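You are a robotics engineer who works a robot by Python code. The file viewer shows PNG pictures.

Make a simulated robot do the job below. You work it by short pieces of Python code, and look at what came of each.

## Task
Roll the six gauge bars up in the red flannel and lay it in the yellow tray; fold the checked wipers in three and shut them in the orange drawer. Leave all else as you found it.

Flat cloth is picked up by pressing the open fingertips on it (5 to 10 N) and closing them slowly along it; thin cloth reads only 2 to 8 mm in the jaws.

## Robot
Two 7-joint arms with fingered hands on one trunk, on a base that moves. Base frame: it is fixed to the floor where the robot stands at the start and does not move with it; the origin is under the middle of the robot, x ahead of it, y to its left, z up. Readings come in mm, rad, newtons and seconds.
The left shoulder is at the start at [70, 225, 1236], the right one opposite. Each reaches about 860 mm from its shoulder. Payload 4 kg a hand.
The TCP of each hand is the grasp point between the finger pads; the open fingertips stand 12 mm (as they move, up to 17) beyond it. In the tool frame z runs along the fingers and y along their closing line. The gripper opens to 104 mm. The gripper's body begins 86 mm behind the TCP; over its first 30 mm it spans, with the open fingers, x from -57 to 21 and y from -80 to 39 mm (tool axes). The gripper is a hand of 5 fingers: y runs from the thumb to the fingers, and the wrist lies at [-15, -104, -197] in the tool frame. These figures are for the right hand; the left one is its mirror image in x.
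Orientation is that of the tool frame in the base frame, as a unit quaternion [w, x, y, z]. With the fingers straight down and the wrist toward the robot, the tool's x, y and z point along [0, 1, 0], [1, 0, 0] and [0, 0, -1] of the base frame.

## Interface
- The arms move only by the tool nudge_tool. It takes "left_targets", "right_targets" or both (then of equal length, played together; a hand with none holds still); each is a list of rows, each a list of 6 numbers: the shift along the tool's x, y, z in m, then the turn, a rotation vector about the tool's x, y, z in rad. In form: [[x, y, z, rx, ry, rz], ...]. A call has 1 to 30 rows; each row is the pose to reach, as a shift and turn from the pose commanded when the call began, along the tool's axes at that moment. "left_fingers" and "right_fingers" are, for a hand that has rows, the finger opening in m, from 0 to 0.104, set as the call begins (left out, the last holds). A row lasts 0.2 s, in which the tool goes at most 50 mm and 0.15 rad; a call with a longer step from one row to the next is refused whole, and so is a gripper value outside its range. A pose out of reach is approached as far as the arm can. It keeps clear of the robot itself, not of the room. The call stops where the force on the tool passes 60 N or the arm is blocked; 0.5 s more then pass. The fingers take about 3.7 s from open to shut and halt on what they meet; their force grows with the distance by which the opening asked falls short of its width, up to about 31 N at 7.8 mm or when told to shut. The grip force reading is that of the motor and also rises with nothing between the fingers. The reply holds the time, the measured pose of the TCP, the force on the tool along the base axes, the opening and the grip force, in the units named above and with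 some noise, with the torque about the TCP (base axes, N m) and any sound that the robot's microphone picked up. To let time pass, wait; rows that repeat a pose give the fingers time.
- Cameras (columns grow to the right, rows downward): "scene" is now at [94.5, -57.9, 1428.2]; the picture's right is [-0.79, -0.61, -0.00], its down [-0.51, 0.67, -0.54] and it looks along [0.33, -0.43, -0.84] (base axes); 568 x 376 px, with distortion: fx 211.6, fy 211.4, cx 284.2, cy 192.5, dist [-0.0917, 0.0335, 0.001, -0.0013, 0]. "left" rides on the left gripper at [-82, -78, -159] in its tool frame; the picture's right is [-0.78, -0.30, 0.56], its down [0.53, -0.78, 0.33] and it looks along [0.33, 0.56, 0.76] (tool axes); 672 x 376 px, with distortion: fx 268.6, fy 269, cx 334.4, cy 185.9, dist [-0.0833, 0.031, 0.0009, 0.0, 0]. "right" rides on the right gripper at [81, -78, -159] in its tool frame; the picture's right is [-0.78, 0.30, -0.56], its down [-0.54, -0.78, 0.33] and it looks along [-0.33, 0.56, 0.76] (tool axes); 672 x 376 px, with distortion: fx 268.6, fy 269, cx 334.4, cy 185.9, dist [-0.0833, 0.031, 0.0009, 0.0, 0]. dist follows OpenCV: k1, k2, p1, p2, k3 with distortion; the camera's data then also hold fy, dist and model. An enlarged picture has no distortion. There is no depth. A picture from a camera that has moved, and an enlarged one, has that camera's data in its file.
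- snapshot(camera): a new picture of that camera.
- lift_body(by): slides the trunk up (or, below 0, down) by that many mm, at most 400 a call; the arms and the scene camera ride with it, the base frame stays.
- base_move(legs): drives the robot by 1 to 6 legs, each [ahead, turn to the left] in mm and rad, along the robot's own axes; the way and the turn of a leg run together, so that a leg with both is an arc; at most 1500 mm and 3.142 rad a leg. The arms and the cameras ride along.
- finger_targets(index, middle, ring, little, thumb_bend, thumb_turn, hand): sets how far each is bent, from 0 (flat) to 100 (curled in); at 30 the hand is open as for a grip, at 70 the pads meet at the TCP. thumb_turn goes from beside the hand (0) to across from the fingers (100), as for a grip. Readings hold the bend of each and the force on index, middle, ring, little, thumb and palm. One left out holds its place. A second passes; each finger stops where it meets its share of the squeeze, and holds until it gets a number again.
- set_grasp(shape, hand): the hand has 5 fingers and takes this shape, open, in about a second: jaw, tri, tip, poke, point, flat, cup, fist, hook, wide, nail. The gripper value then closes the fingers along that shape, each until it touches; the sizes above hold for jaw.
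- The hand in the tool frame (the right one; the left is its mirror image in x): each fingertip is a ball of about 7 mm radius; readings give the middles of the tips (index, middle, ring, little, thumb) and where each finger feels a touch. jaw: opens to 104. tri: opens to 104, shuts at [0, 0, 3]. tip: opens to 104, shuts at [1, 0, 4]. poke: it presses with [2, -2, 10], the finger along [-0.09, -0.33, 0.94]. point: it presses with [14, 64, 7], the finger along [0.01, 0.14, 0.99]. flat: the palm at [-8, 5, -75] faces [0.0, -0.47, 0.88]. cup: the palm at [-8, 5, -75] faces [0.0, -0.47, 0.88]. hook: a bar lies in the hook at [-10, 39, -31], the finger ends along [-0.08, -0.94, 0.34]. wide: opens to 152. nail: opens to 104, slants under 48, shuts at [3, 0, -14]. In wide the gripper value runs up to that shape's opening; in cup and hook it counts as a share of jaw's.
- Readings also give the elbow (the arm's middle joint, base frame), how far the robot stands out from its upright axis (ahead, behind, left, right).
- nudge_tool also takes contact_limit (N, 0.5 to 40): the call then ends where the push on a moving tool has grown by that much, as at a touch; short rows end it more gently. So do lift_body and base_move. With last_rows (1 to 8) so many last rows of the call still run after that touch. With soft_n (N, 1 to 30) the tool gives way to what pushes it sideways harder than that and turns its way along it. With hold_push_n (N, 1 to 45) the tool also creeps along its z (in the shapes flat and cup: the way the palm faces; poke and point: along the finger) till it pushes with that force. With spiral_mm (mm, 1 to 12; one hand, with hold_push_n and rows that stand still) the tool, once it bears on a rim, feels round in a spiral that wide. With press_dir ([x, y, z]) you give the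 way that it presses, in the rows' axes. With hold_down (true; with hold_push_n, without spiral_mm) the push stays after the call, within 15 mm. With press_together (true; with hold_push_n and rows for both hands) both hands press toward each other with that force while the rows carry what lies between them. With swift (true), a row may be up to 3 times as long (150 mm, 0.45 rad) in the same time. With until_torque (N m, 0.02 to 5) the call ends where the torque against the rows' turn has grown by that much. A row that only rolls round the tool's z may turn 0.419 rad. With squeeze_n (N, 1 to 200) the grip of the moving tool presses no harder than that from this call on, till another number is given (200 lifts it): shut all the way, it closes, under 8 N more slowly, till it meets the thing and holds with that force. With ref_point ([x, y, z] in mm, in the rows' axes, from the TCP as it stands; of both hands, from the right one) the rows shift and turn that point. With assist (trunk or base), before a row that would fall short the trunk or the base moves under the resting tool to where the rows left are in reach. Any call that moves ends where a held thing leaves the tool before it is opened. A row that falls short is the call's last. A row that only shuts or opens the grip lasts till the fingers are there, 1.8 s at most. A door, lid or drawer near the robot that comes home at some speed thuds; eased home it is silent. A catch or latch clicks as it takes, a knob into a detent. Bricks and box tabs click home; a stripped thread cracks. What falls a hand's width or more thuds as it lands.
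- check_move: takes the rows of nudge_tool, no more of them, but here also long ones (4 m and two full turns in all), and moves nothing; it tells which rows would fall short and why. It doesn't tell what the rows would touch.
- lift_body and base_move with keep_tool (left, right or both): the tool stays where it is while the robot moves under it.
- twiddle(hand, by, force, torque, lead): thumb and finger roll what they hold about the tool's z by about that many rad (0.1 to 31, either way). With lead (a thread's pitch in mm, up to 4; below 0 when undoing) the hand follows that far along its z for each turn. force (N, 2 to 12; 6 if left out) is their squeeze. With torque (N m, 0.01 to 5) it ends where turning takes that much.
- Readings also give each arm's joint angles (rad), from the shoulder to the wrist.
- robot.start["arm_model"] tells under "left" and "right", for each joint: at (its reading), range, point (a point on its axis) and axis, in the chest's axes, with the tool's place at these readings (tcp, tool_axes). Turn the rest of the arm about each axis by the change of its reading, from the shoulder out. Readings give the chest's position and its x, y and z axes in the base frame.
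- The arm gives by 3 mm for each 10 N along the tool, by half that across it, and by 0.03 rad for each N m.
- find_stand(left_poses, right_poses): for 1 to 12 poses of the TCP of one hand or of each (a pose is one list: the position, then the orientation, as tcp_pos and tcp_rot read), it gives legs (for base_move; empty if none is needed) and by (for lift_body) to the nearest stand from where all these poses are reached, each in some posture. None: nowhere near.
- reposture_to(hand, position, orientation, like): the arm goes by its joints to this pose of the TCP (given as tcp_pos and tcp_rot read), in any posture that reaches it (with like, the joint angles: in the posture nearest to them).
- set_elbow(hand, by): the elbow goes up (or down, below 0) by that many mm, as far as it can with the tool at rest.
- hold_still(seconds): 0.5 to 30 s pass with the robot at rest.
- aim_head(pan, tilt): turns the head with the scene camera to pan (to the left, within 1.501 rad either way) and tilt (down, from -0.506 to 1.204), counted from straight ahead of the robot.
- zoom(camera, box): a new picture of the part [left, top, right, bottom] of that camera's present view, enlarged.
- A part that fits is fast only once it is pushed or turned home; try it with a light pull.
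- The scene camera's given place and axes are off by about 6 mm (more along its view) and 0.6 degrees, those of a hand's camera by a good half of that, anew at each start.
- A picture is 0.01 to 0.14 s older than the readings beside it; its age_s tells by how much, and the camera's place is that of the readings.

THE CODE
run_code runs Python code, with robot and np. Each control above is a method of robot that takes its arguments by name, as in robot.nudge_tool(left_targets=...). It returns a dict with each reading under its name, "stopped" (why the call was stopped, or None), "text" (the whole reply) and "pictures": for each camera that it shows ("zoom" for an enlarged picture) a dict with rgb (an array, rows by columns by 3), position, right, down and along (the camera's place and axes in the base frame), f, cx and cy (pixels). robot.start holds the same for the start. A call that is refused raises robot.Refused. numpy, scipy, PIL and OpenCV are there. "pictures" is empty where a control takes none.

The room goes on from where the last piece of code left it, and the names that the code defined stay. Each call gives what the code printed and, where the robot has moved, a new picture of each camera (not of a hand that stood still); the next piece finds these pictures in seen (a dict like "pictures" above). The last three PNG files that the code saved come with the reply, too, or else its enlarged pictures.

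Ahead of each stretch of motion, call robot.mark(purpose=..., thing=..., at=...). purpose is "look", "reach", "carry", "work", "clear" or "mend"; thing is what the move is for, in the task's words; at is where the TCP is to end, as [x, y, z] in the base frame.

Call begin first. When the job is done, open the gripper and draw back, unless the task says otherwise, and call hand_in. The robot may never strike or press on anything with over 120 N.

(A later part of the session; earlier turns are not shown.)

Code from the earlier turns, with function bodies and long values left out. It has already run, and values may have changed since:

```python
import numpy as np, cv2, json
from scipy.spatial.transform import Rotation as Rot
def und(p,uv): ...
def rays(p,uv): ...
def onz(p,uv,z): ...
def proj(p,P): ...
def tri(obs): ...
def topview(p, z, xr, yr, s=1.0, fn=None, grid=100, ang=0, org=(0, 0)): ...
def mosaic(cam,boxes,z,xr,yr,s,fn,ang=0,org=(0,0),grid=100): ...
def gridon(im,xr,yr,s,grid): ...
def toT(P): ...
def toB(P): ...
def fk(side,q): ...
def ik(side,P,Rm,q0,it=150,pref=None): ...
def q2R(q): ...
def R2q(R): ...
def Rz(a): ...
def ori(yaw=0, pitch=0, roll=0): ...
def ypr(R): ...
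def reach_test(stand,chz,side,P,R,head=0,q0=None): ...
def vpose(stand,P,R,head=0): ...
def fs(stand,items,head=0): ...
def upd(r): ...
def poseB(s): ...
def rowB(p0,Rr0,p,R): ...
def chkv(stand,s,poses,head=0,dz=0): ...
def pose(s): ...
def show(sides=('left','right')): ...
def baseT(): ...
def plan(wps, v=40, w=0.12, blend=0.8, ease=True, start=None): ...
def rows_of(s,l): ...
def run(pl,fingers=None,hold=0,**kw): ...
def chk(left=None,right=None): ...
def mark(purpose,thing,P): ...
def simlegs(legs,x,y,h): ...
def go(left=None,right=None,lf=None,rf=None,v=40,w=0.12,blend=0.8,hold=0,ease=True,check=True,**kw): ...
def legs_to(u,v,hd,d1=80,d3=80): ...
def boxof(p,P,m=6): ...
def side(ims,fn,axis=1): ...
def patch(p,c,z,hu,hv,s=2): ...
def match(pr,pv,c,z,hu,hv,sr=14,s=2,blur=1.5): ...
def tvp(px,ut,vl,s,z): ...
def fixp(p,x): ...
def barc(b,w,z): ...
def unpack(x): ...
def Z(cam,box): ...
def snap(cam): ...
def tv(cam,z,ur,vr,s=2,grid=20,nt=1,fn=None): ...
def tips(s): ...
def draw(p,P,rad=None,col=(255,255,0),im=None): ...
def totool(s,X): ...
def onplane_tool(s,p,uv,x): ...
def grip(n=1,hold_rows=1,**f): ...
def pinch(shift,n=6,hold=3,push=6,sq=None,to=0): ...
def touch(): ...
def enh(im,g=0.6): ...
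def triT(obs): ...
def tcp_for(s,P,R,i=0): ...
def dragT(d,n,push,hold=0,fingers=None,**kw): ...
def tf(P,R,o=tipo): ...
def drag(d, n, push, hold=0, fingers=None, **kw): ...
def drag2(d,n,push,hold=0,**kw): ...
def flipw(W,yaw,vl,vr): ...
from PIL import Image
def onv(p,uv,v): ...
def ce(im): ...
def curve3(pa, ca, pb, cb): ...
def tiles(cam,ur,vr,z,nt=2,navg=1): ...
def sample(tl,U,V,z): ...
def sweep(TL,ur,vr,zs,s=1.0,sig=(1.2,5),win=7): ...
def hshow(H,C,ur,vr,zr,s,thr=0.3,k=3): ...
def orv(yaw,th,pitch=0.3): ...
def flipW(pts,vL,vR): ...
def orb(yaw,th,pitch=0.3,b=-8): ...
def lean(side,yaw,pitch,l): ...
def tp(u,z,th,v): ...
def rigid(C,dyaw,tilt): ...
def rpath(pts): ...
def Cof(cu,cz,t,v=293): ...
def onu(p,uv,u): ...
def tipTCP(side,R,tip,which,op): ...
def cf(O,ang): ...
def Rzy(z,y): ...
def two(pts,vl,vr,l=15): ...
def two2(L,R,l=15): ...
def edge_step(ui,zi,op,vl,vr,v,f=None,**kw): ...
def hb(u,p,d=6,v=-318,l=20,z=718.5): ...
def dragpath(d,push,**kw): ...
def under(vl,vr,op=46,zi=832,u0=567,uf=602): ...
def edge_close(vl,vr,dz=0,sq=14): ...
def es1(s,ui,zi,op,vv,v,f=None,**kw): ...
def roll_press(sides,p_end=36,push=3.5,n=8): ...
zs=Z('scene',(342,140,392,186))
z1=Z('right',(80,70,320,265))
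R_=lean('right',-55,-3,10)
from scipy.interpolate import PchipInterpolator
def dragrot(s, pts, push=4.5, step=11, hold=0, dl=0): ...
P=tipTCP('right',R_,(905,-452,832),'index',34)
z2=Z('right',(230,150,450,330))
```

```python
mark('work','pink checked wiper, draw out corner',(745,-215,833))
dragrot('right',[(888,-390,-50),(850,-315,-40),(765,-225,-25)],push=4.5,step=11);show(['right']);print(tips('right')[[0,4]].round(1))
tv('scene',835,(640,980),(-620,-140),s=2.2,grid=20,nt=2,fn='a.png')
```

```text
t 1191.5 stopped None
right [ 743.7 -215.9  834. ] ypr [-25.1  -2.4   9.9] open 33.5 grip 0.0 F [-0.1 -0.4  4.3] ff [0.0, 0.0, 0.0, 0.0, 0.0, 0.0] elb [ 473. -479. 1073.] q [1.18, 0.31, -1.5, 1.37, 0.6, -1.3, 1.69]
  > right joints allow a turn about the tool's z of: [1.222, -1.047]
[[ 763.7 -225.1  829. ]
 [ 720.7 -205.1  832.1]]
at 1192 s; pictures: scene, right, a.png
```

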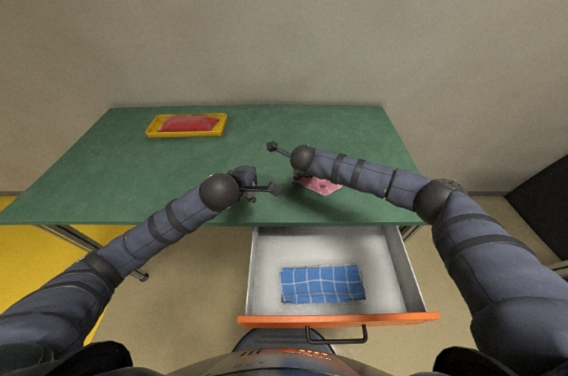

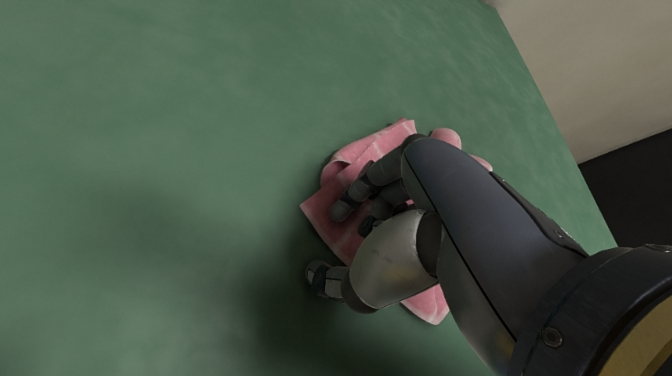

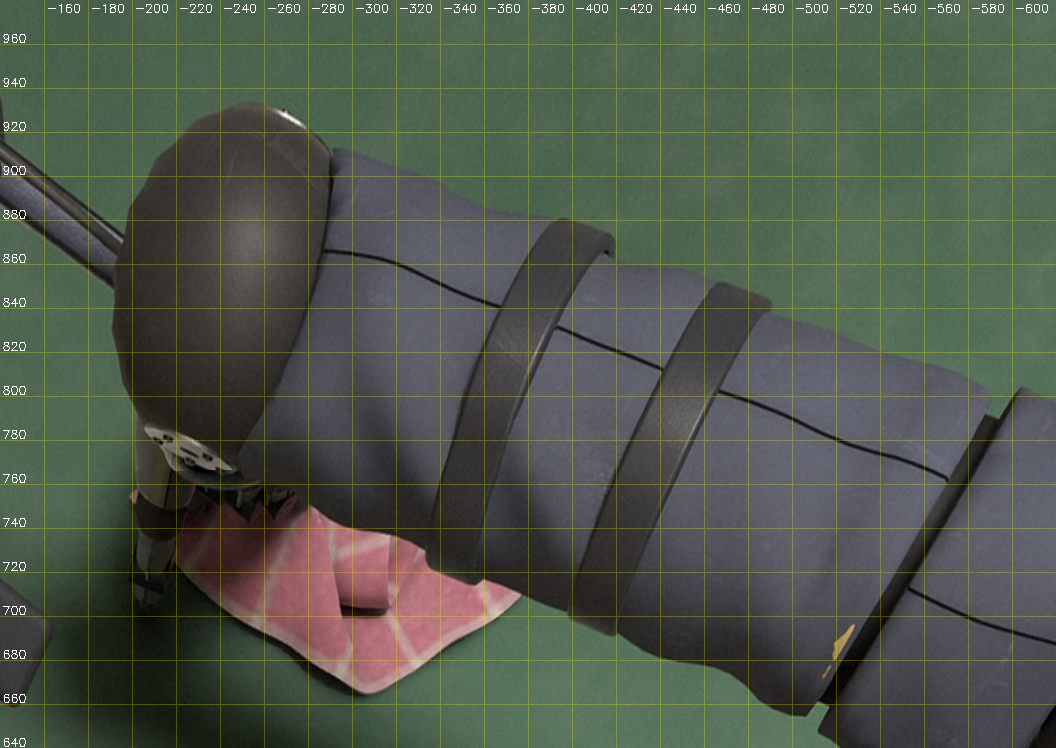

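```python
pl=snap('left');Image.fromarray(pl['rgb']).save('a.png')
z2=Z('right',(270,100,520,340));Image.fromarray(z2['rgb']).resize((1344,756),Image.LANCZOS).save('b.png')
```

```text
at 1192 s; pictures: a.png, b.png
```

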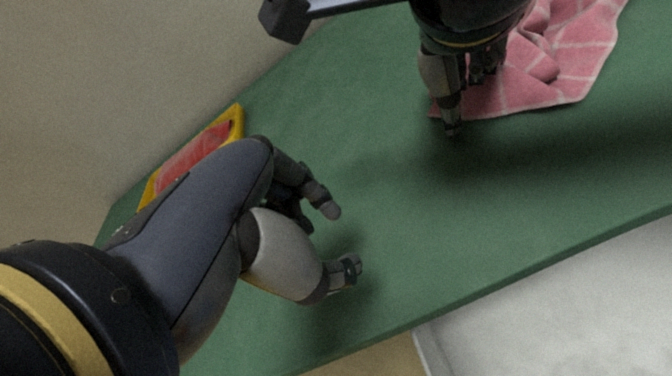

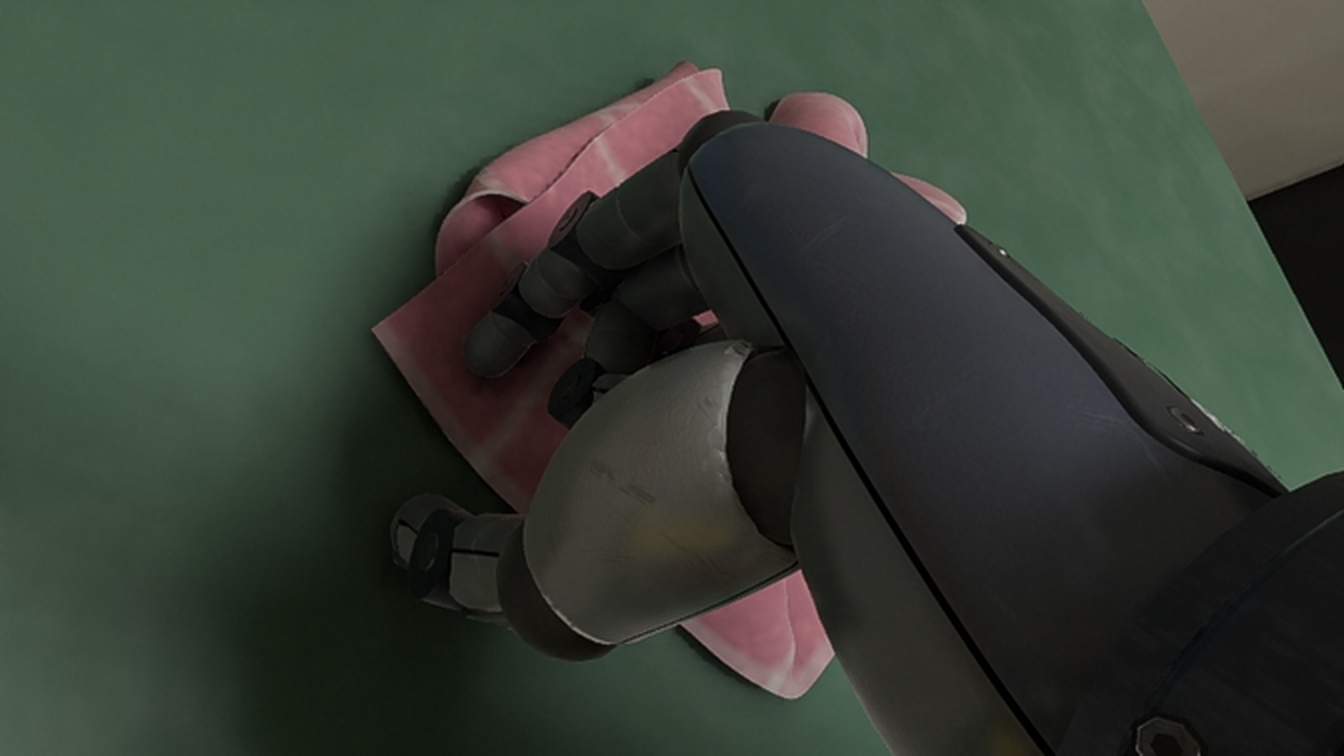

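```python
for k,uv,zz in [('A',(372,329),823),('stripehem1',(488,480),823),('nostripe1',(535,212),840),('cross',(440,275),828)]:
    print(k,toT(onz(z2,np.array([uv])/2.,zz)[0]).round(1))
z3=Z('right',(290,150,370,250));Image.fromarray(np.clip(z3['rgb']*1.8,0,255).astype('uint8')).resize((1344,756),Image.LANCZOS).save('b.png')
z4=Z('left',(410,40,530,140));Image.fromarray(np.clip(z4['rgb']*1.5,0,255).astype('uint8')).save('a.png')
```

```text
A [ 765.8 -193.9  823. ]
stripehem1 [ 728.5 -222.5  823. ]
nostripe1 [ 795.7 -234.7  840. ]
cross [ 780.1 -211.1  828. ]
at 1192 s; pictures: b.png, a.png
```

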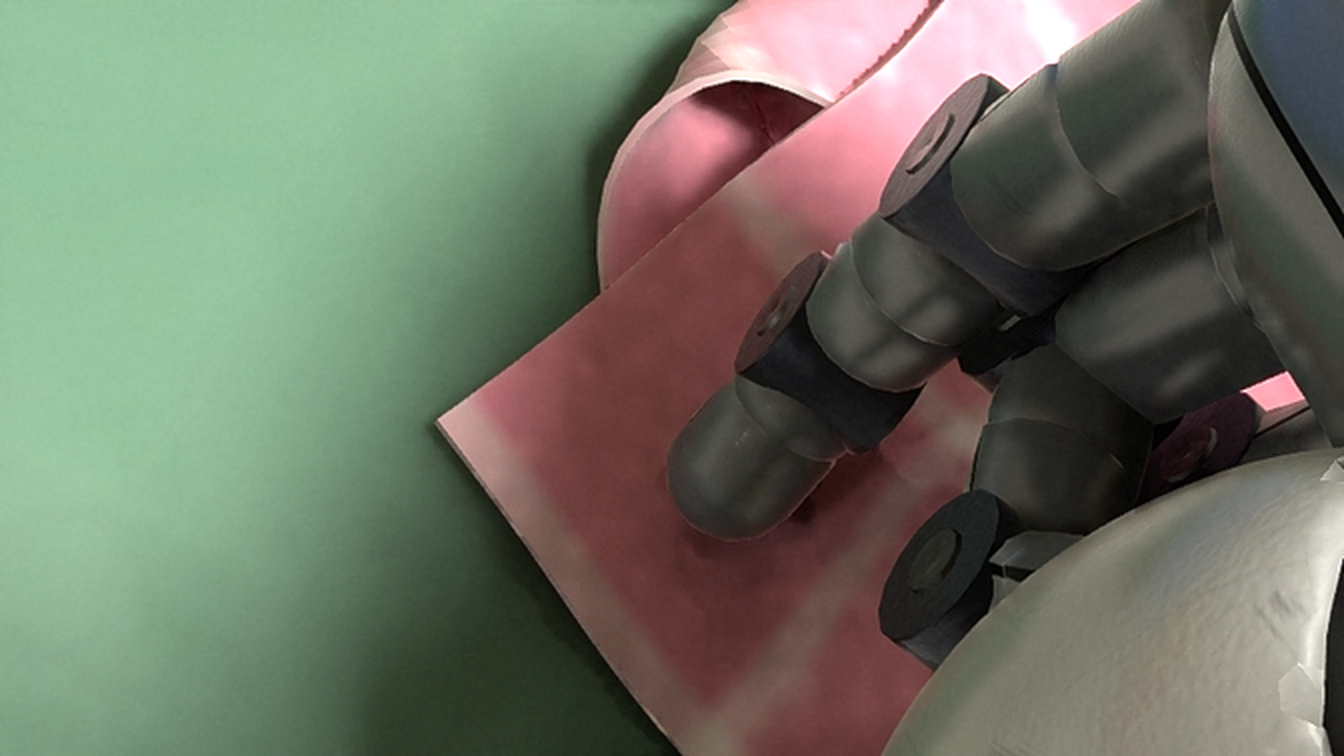

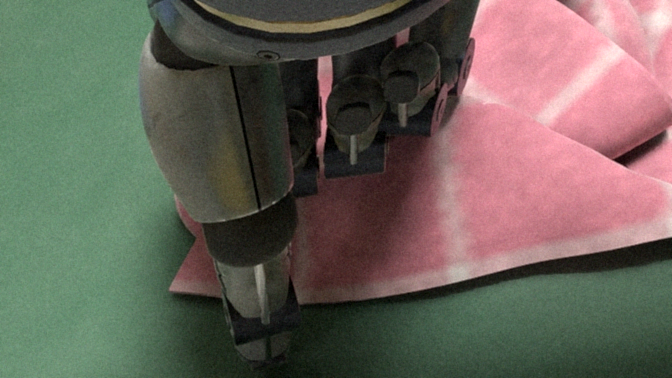

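```python
p,R=pose('right');pl_,Rl=pose('left')
go(right=[(p+[0,3,7],R),(p+[0,14,6],R),(p+[0,15,1.5],R)],left=[(pl_+[5,35,2],Rl),(pl_+[10,70,4],Rl),(pl_+[15,100,5],Rl)],v=22,hold=0,blend=0.4)
drag2({'right':(0,0,0)},3,4.5);print(tips('right')[[0,4]].round(1))
mark('work','pink checked wiper, draw corner to the edge',(556,-255,833))
dragrot('right',[(745,-190,-20),(705,-190,-12),(650,-222,-4)],push=4.5,step=10);show(['right']);print(tips('right')[[0,4]].round(1))
z2=Z('right',(250,60,520,340));Image.fromarray(z2['rgb']).save('b.png')
tv('scene',835,(560,960),(-520,-100),s=2.2,grid=20,nt=2,fn='a.png')
```

```text
[[ 763.9 -209.4  828.6]
 [ 719.9 -189.9  831.7]]
t 1197.7 stopped None
right [ 628.7 -220.7  833.7] ypr [-4.1 -2.4  9.9] open 33.1 grip 0.1 F [0.6 1.3 4.5] ff [0.0, 0.1, 0.1, 0.0, 0.1, 0.0] elb [ 436. -557. 1065.] q [1.1, 0.56, -1.53, 1.87, 0.53, -1.26, 1.57]
  > right joints allow a turn about the tool's z of: [1.92, -0.873]
[[ 653.4 -221.9  829.1]
 [ 603.4 -218.9  831.8]]
at 1198 s; pictures: scene, right, left, b.png, a.png
```

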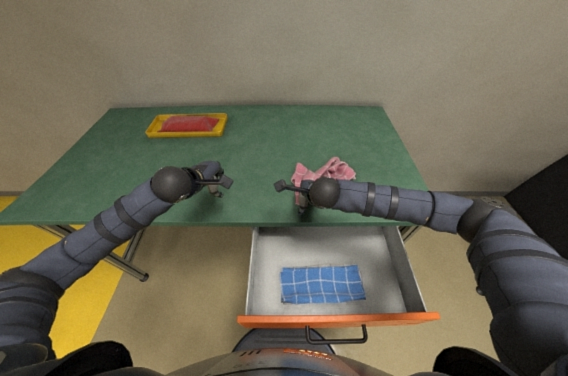

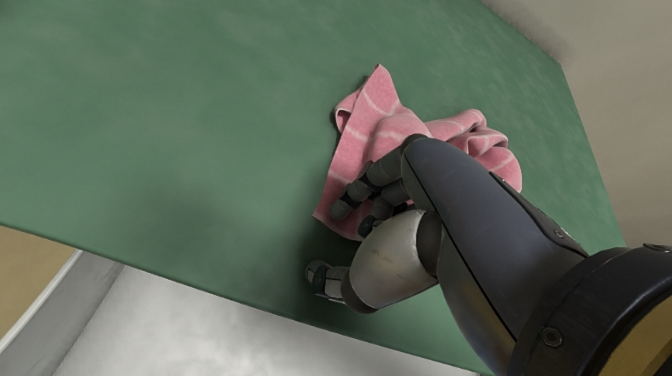

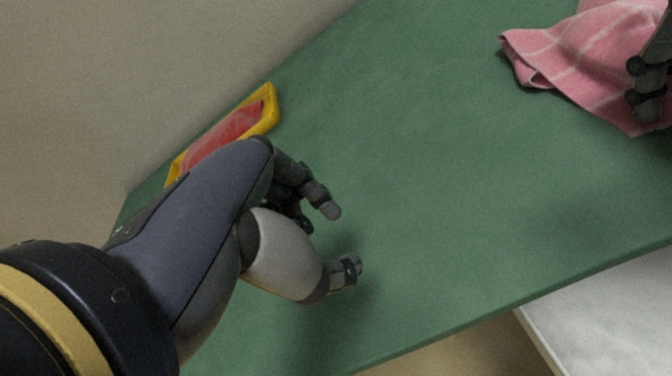

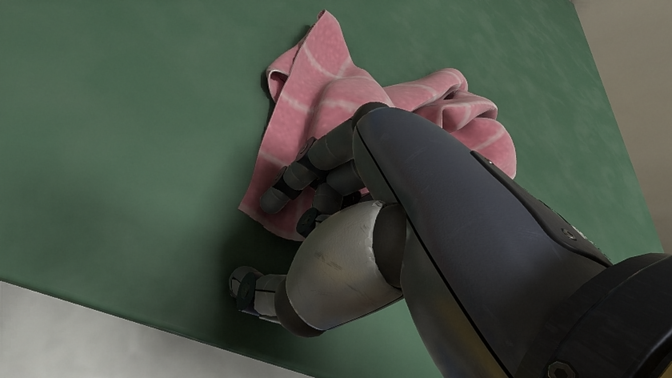

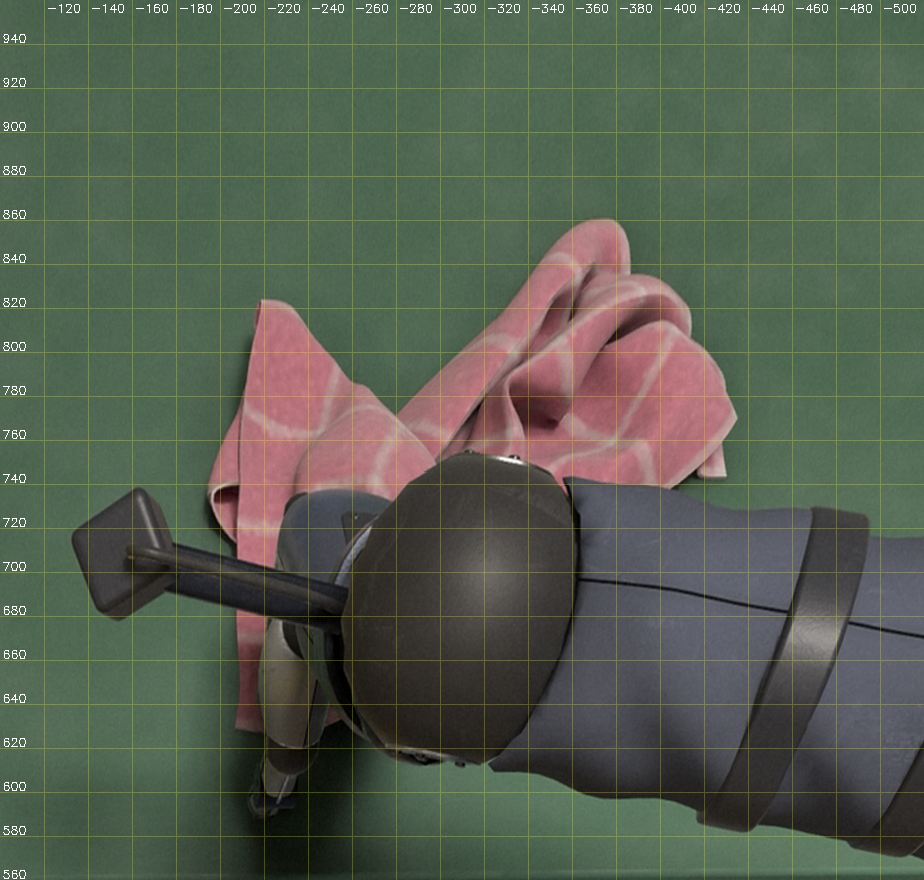

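```python
z4=Z('left',(490,15,590,105));Image.fromarray(np.clip(z4['rgb']*1.3,0,255).astype('uint8')).resize((1344,756),Image.LANCZOS).save('a.png')
z3=Z('right',(320,58,410,148));Image.fromarray(np.clip(z3['rgb']*1.3,0,255).astype('uint8')).resize((1344,756),Image.LANCZOS).save('b.png')
z5=Z('scene',(285,155,365,195));Image.fromarray(z5['rgb']).resize((1136,754),Image.LANCZOS).save('c.png')
```

```text
at 1198 s; pictures: a.png, b.png, c.png
```

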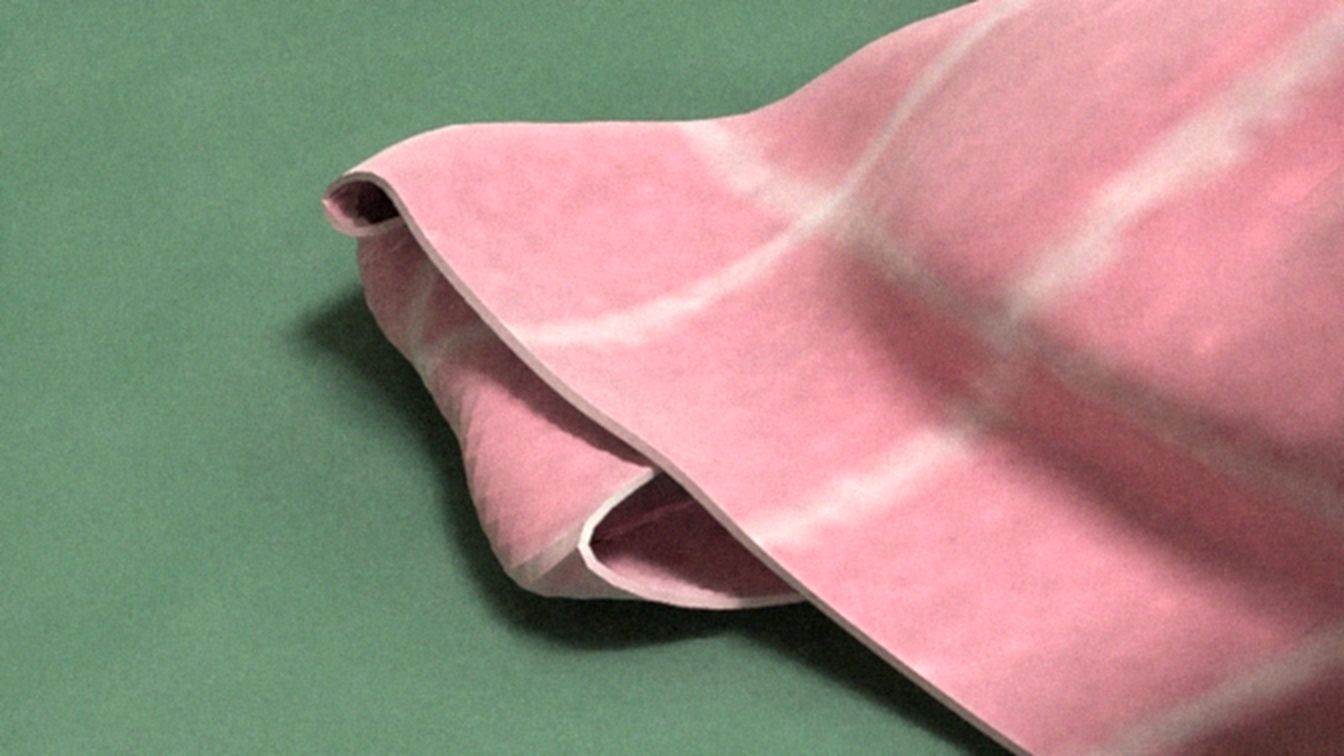

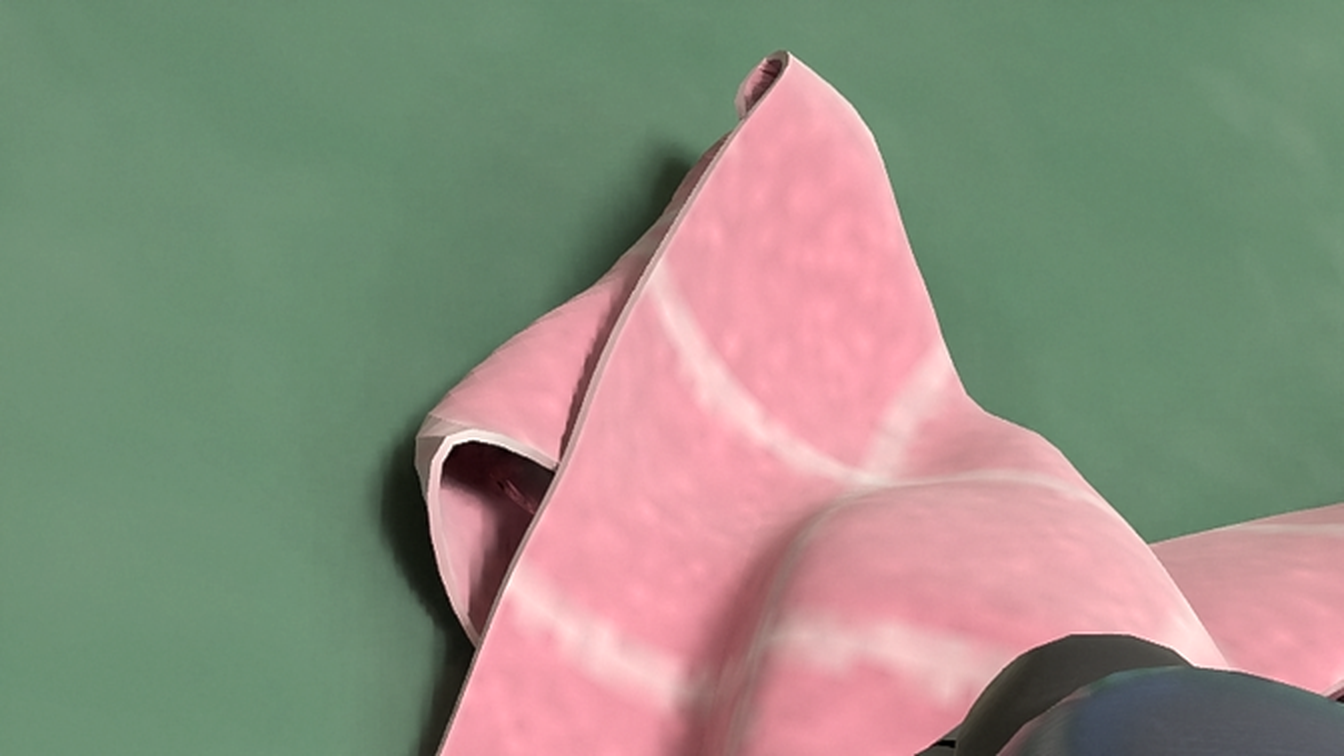

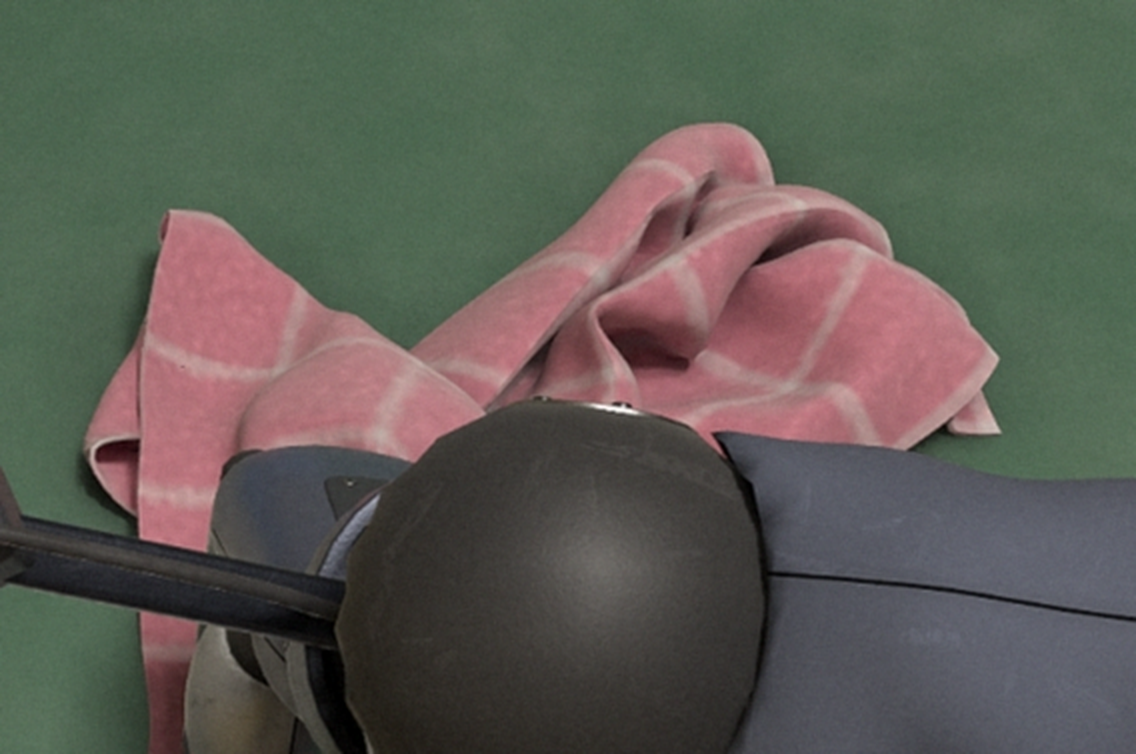

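```python
mark('reach','pink checked wiper, corners',(730,-430,895))
p,R=pose('right')
L_=lean('left',0,-3,5);R_=lean('right',0,-3,5)
Rw=[(p+[0,0,25],R),((660,-300,900),R_),(tipTCP('right',R_,(745,-450,895),'index',34),R_)]
Lw=[((635,10,912),lean('left',0,8,5)),((632,-50,900),lean('left',0,3,5)),(tipTCP('left',L_,(652,-170,875),'index',34),L_)]
go(left=Lw,right=Rw,lf=34,v=32,hold=1,blend=0.6);show()
tv('scene',835,(560,900),(-520,-140),s=2.6,grid=20,nt=2,fn='a.png')
tv('right',835,(560,900),(-520,-140),s=2.6,grid=20,nt=3,fn='b.png')
```

```text
t 1200.1 stopped None
left [ 628.9 -170.6  880.5] ypr [-0.1 -3.1 -5. ] open 33.9 grip 0.1 F [1.5 1.1 0.7] ff [0.0, 0.0, 0.0, 0.1, 0.0, 0.1] elb [406. 122. 970.] q [0.76, 0.26, -0.98, 1.83, 0.33, -1.64, 1.07]
right [ 720.9 -451.6  895.1] ypr [ 0.  -3.8  5.3] open 34.3 grip 0.0 F [0.8 1.4 0.3] ff [0.0, 0.0, 0.1, 0.0, 0.1, 0.1] elb [ 374. -657. 1137.] q [1.27, 0.96, -1.45, 1.61, 1.05, -0.96, 0.82]
  > left joints allow a turn about the tool's z of: [3.84, -1.92]
  > right joints allow a turn about the tool's z of: [2.443, -1.92]
at 1200 s; pictures: scene, right, left, a.png, b.png
```

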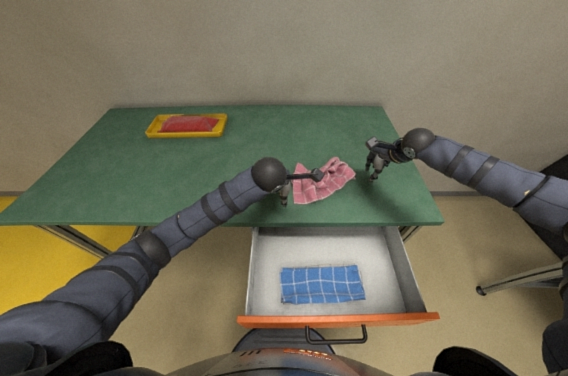

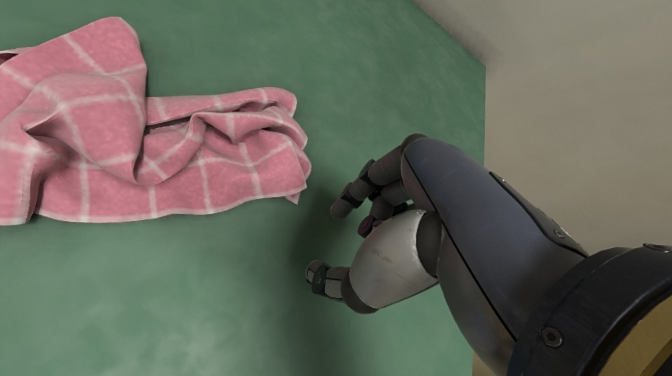

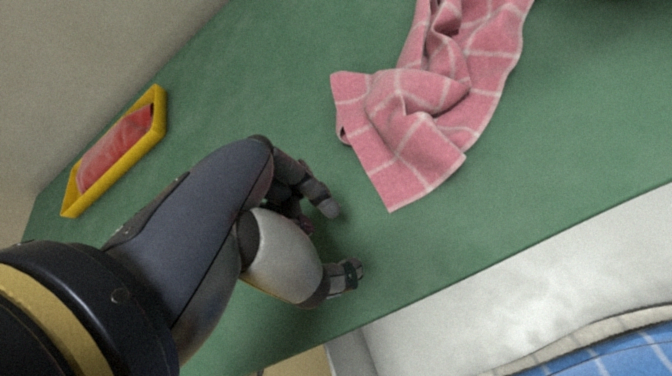

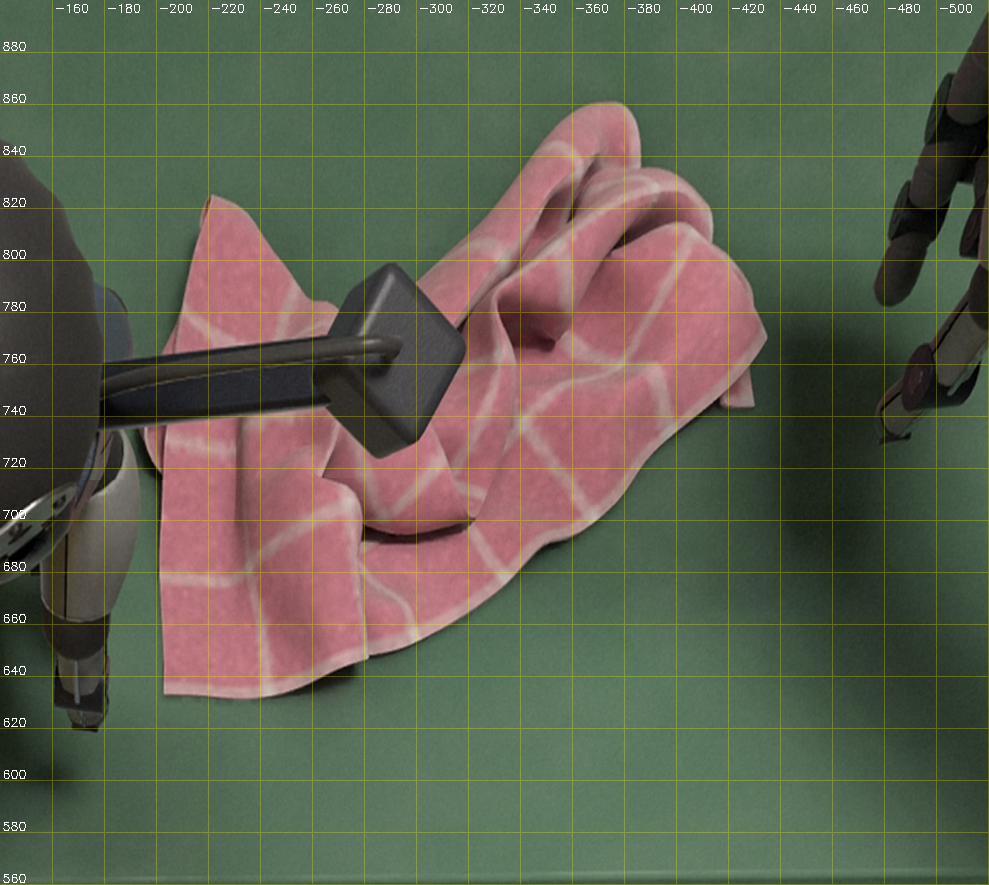

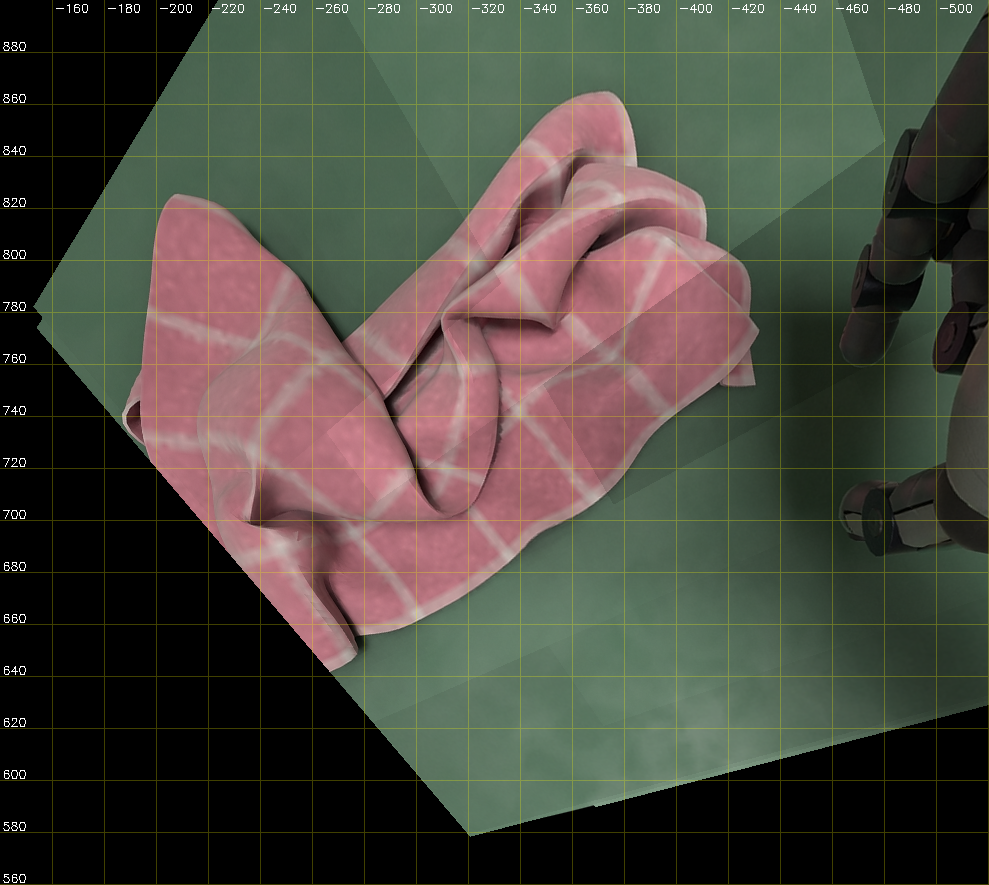

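```python
z3=Z('right',(245,135,330,215));Image.fromarray(np.clip(z3['rgb']*1.2,0,255).astype('uint8')).resize((1344,756),Image.LANCZOS).save('b.png')
z5=Z('scene',(335,160,365,187));Image.fromarray(z5['rgb']).resize((1136,754),Image.LANCZOS).save('c.png')
tv('left',823,(610,760),(-320,-170),s=5,grid=10,nt=1,fn='a.png')
```

```text
at 1200 s; pictures: b.png, c.png, a.png
```

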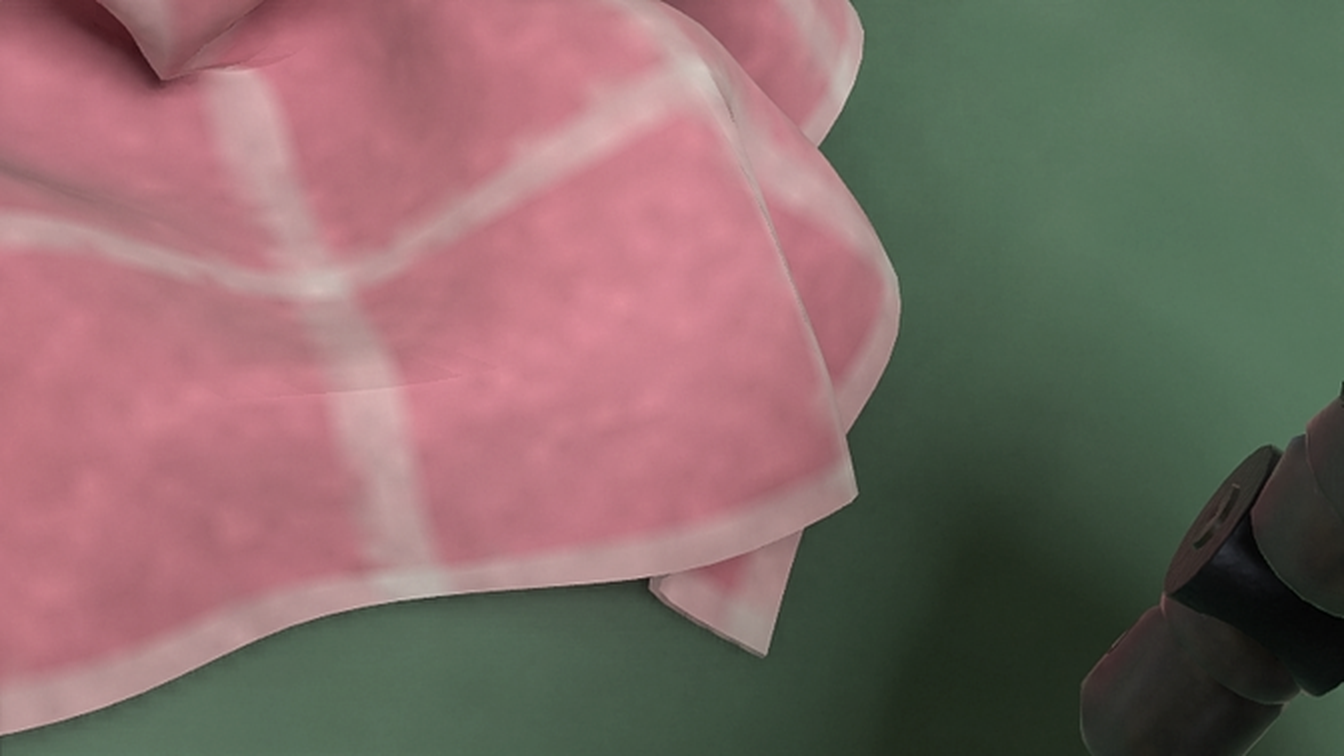

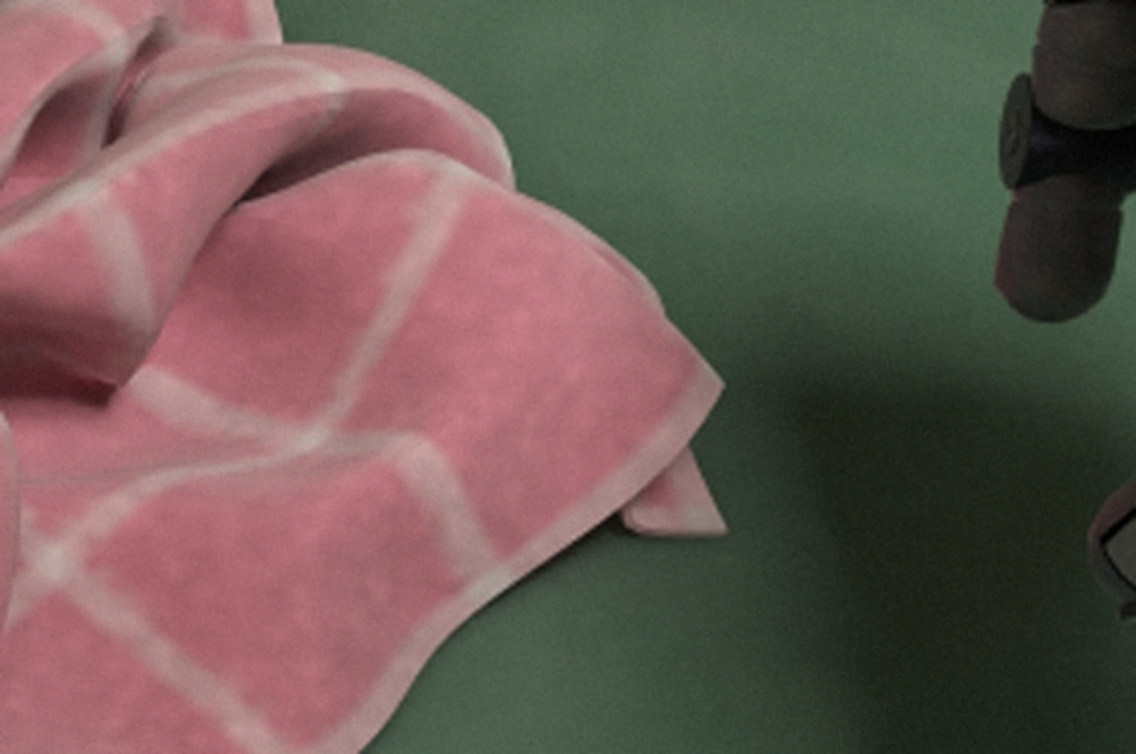

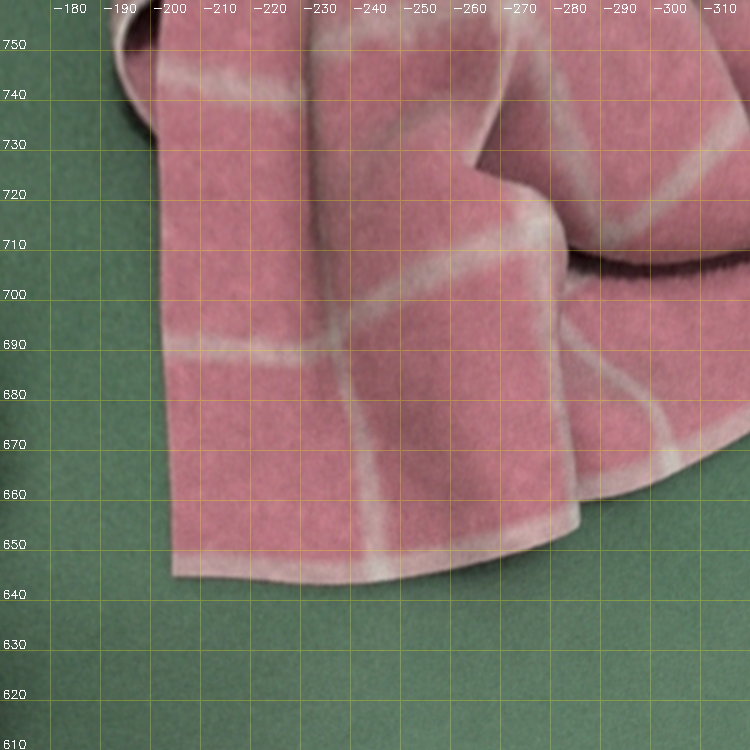

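```python
for k,a,b in [('C',(767,657),(728,533)),('tuck',(652,590),(622,518)),('top',(857,494),(724,384))]:
    print(k,toT(onz(z3,np.array([a])/2.,823)[0]).round(1),toT(onz(z5,np.array([b])/2.,823)[0]).round(1),triT([(z3,np.array(a)/2),(z5,np.array(b)/2)]))
print(toT(onz(z3,np.array([[735,605]])/2.,824)[0]).round(1))
def dragrot2(P,push=4.5,step=11,hold=0):
    D={};L=0
    for s,pts in P.items():
        p,R=pose(s);c=tips(s)[0];y0=ypr(R)[0]
        Q=np.array([[c[0],c[1],y0]]+[list(q) for q in pts],float);D[s]=(p,R,c,y0,Q)
    seg=np.max([np.maximum(np.linalg.norm(np.diff(d[4][:,:2],axis=0),axis=1),1.5*abs(np.diff(d[4][:,2]))) for d in D.values()],axis=0)
    d=np.r_[0,np.cumsum(np.maximum(seg,1))]
    n=min(30-hold,int(np.ceil(d[-1]/step))+2);t=np.arange(1,n+1)/n
    e=min(0.3,2.5/n);vel=np.minimum(1,np.minimum((t-0.5/n)/e,(1-t+0.5/n)/e));sv=np.cumsum(vel)/vel.sum()*d[-1]
    a={}
    for s,(p,R,c,y0,Q) in D.items():
        X=PchipInterpolator(d,Q,axis=0)(sv);rows=[]
        for u,v,y in X:
            Y=Rz(np.radians(y-y0));Pp=np.array([u,v,c[2]])+Y@(p-c)
            rows.append([float(x) for x in np.r_[R.T@(Pp-p)/1000,Rot.from_matrix(R.T@Y@R).as_rotvec()]])
        a[s+'_targets']=rows+[rows[-1]]*hold
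    t=robot.check_move(**a)['text']
    if 'fall short' in t: raise RuntimeError('NOT MOVED '+t)
    pd=R.T@np.array([0,0,-1.]);pd[0]=0
    return upd(robot.nudge_tool(**a,hold_push_n=push,press_dir=[float(x) for x in pd/np.linalg.norm(pd)]))
```

```text
C [ 757.3 -433.2  823. ] [ 754.3 -435.7  823. ] (array([ 757.5, -435.4,  820.5]), array([1.8, 1.8]))
tuck [ 757.5 -419.2  823. ] [ 756.8 -422.1  823. ] (array([ 755.8, -420. ,  825.1]), array([1.4, 1.4]))
top [ 779.5 -434.5  823. ] [ 781.7 -440.8  823. ] (array([ 772.5, -433.9,  834.1]), array([2.1, 2.1]))
[ 760.2 -427.5  824. ]
at 1200 s; pictures: none, as the robot has not moved
```

```python
L_=lean('left',0,-4,5);R_=lean('right',-50,-5,5)
PL=tipTCP('left',L_,(671,-223,831),'index',34);PR=tipTCP('right',R_,(761,-429,832),'index',34)
mark('reach','pink checked wiper, corners',PR)
go(left=[(PL+[-4,6,28],L_),(PL,L_)],right=[(PR+[-3,-3,28],R_),(PR,R_)],v=16,w=0.13,hold=1,blend=0.5);show()
print(tips('left')[[0,4]].round(1),tips('right')[[0,4]].round(1))
side([Z('left',(290,160,390,270))['rgb'],Z('right',(290,160,390,270))['rgb']],'a.png',0)
```

```text
t 1202.5 stopped None
left [ 646.7 -222.5  836.1] ypr [ 0.2 -4.  -5.1] open 33.9 grip 0.1 F [ 1.  -0.5 -0.5] ff [0.0, 0.0, 0.1, 0.0, 0.0, 0.0] elb [410.  73. 963.] q [0.76, 0.12, -1.04, 1.59, 0.25, -1.52, 1.08]
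right [ 745.  -409.6  837.2] ypr [-49.9  -4.9   5.1] open 34.3 grip 0.1 F [-1.8  0.7 -0.8] ff [0.0, 0.0, 0.0, 0.0, 0.1, 0.1] elb [ 438. -571. 1091.] q [1.18, 0.61, -1.44, 1.42, 0.7, -1.44, 1.79]
  > left joints allow a turn about the tool's z of: [2.443, -0.873]
  > right joints allow a turn about the tool's z of: [1.222, -1.222]
[[ 670.5 -222.6  830.3]
 [ 621.6 -222.4  834.9]] [[ 761.  -428.2  831.5]
 [ 728.4 -390.3  836.5]]
at 1203 s; pictures: scene, right, left, a.png
```

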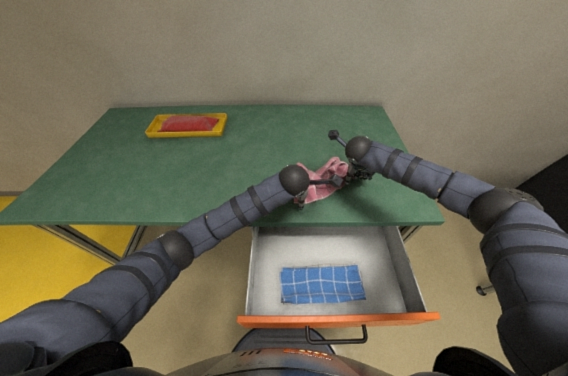

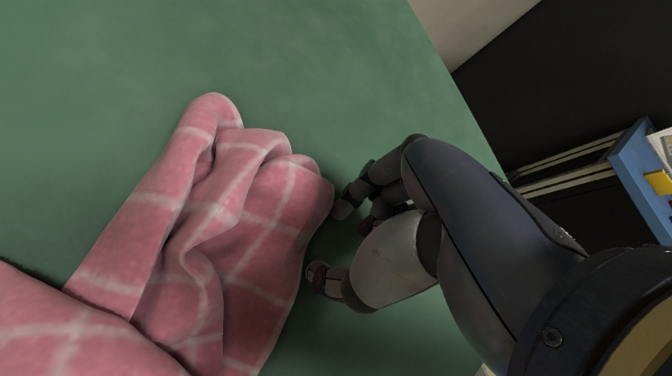

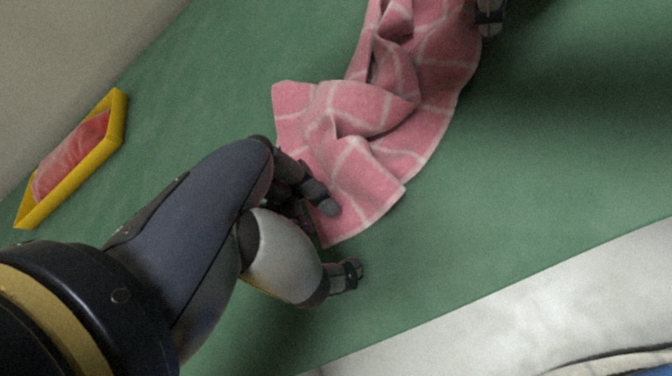

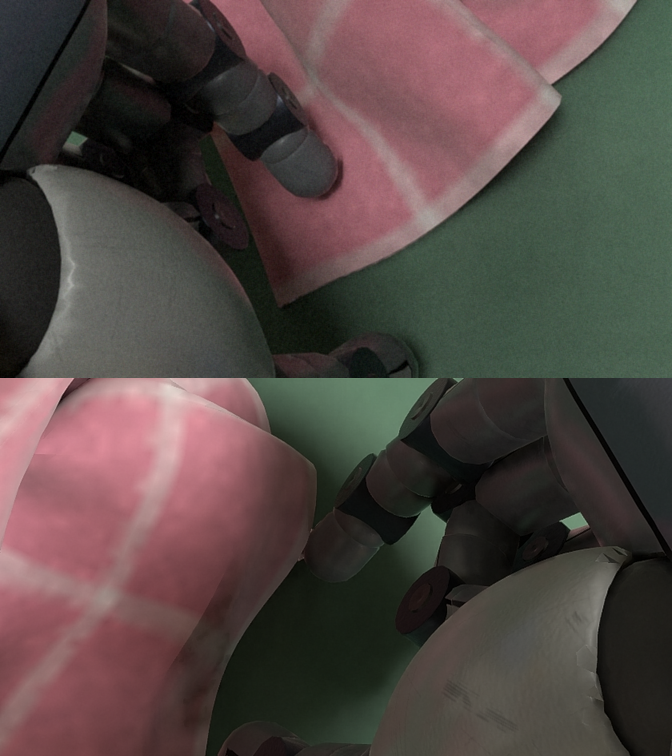

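```python
def proj(p,X):
    d=toB(np.array(X,float))-p['position'];z=d@p['along'];return np.array([p['cx']+p['f']*(d@p['right'])/z,p['cy']+p['f']*(d@p['down'])/z])
from PIL import ImageDraw
def ann(p,pts,gain=1.5,sc=1):
    im=Image.fromarray(np.clip(p['rgb']*gain,0,255).astype('uint8'))
    if sc!=1: im=im.resize((im.width*sc,im.height*sc),Image.LANCZOS)
    d=ImageDraw.Draw(im)
    for X in pts:
        x,y=proj(p,X)*sc;d.ellipse([x-3,y-3,x+3,y+3],outline=(255,255,0))
    return im
pts=[(757,-434,823),(757,-420,824),(772,-434,834),(761,-428,831.5)]
z3=Z('right',(305,180,365,245));ann(z3,pts,2.2).save('a.png')
z5=Z('scene',(335,160,365,190));ann(z5,pts,1.3).save('b.png')
z4=Z('left',(450,0,530,50));ann(z4,pts,1.5).save('c.png')
```

```text
at 1203 s; pictures: a.png, b.png, c.png
```

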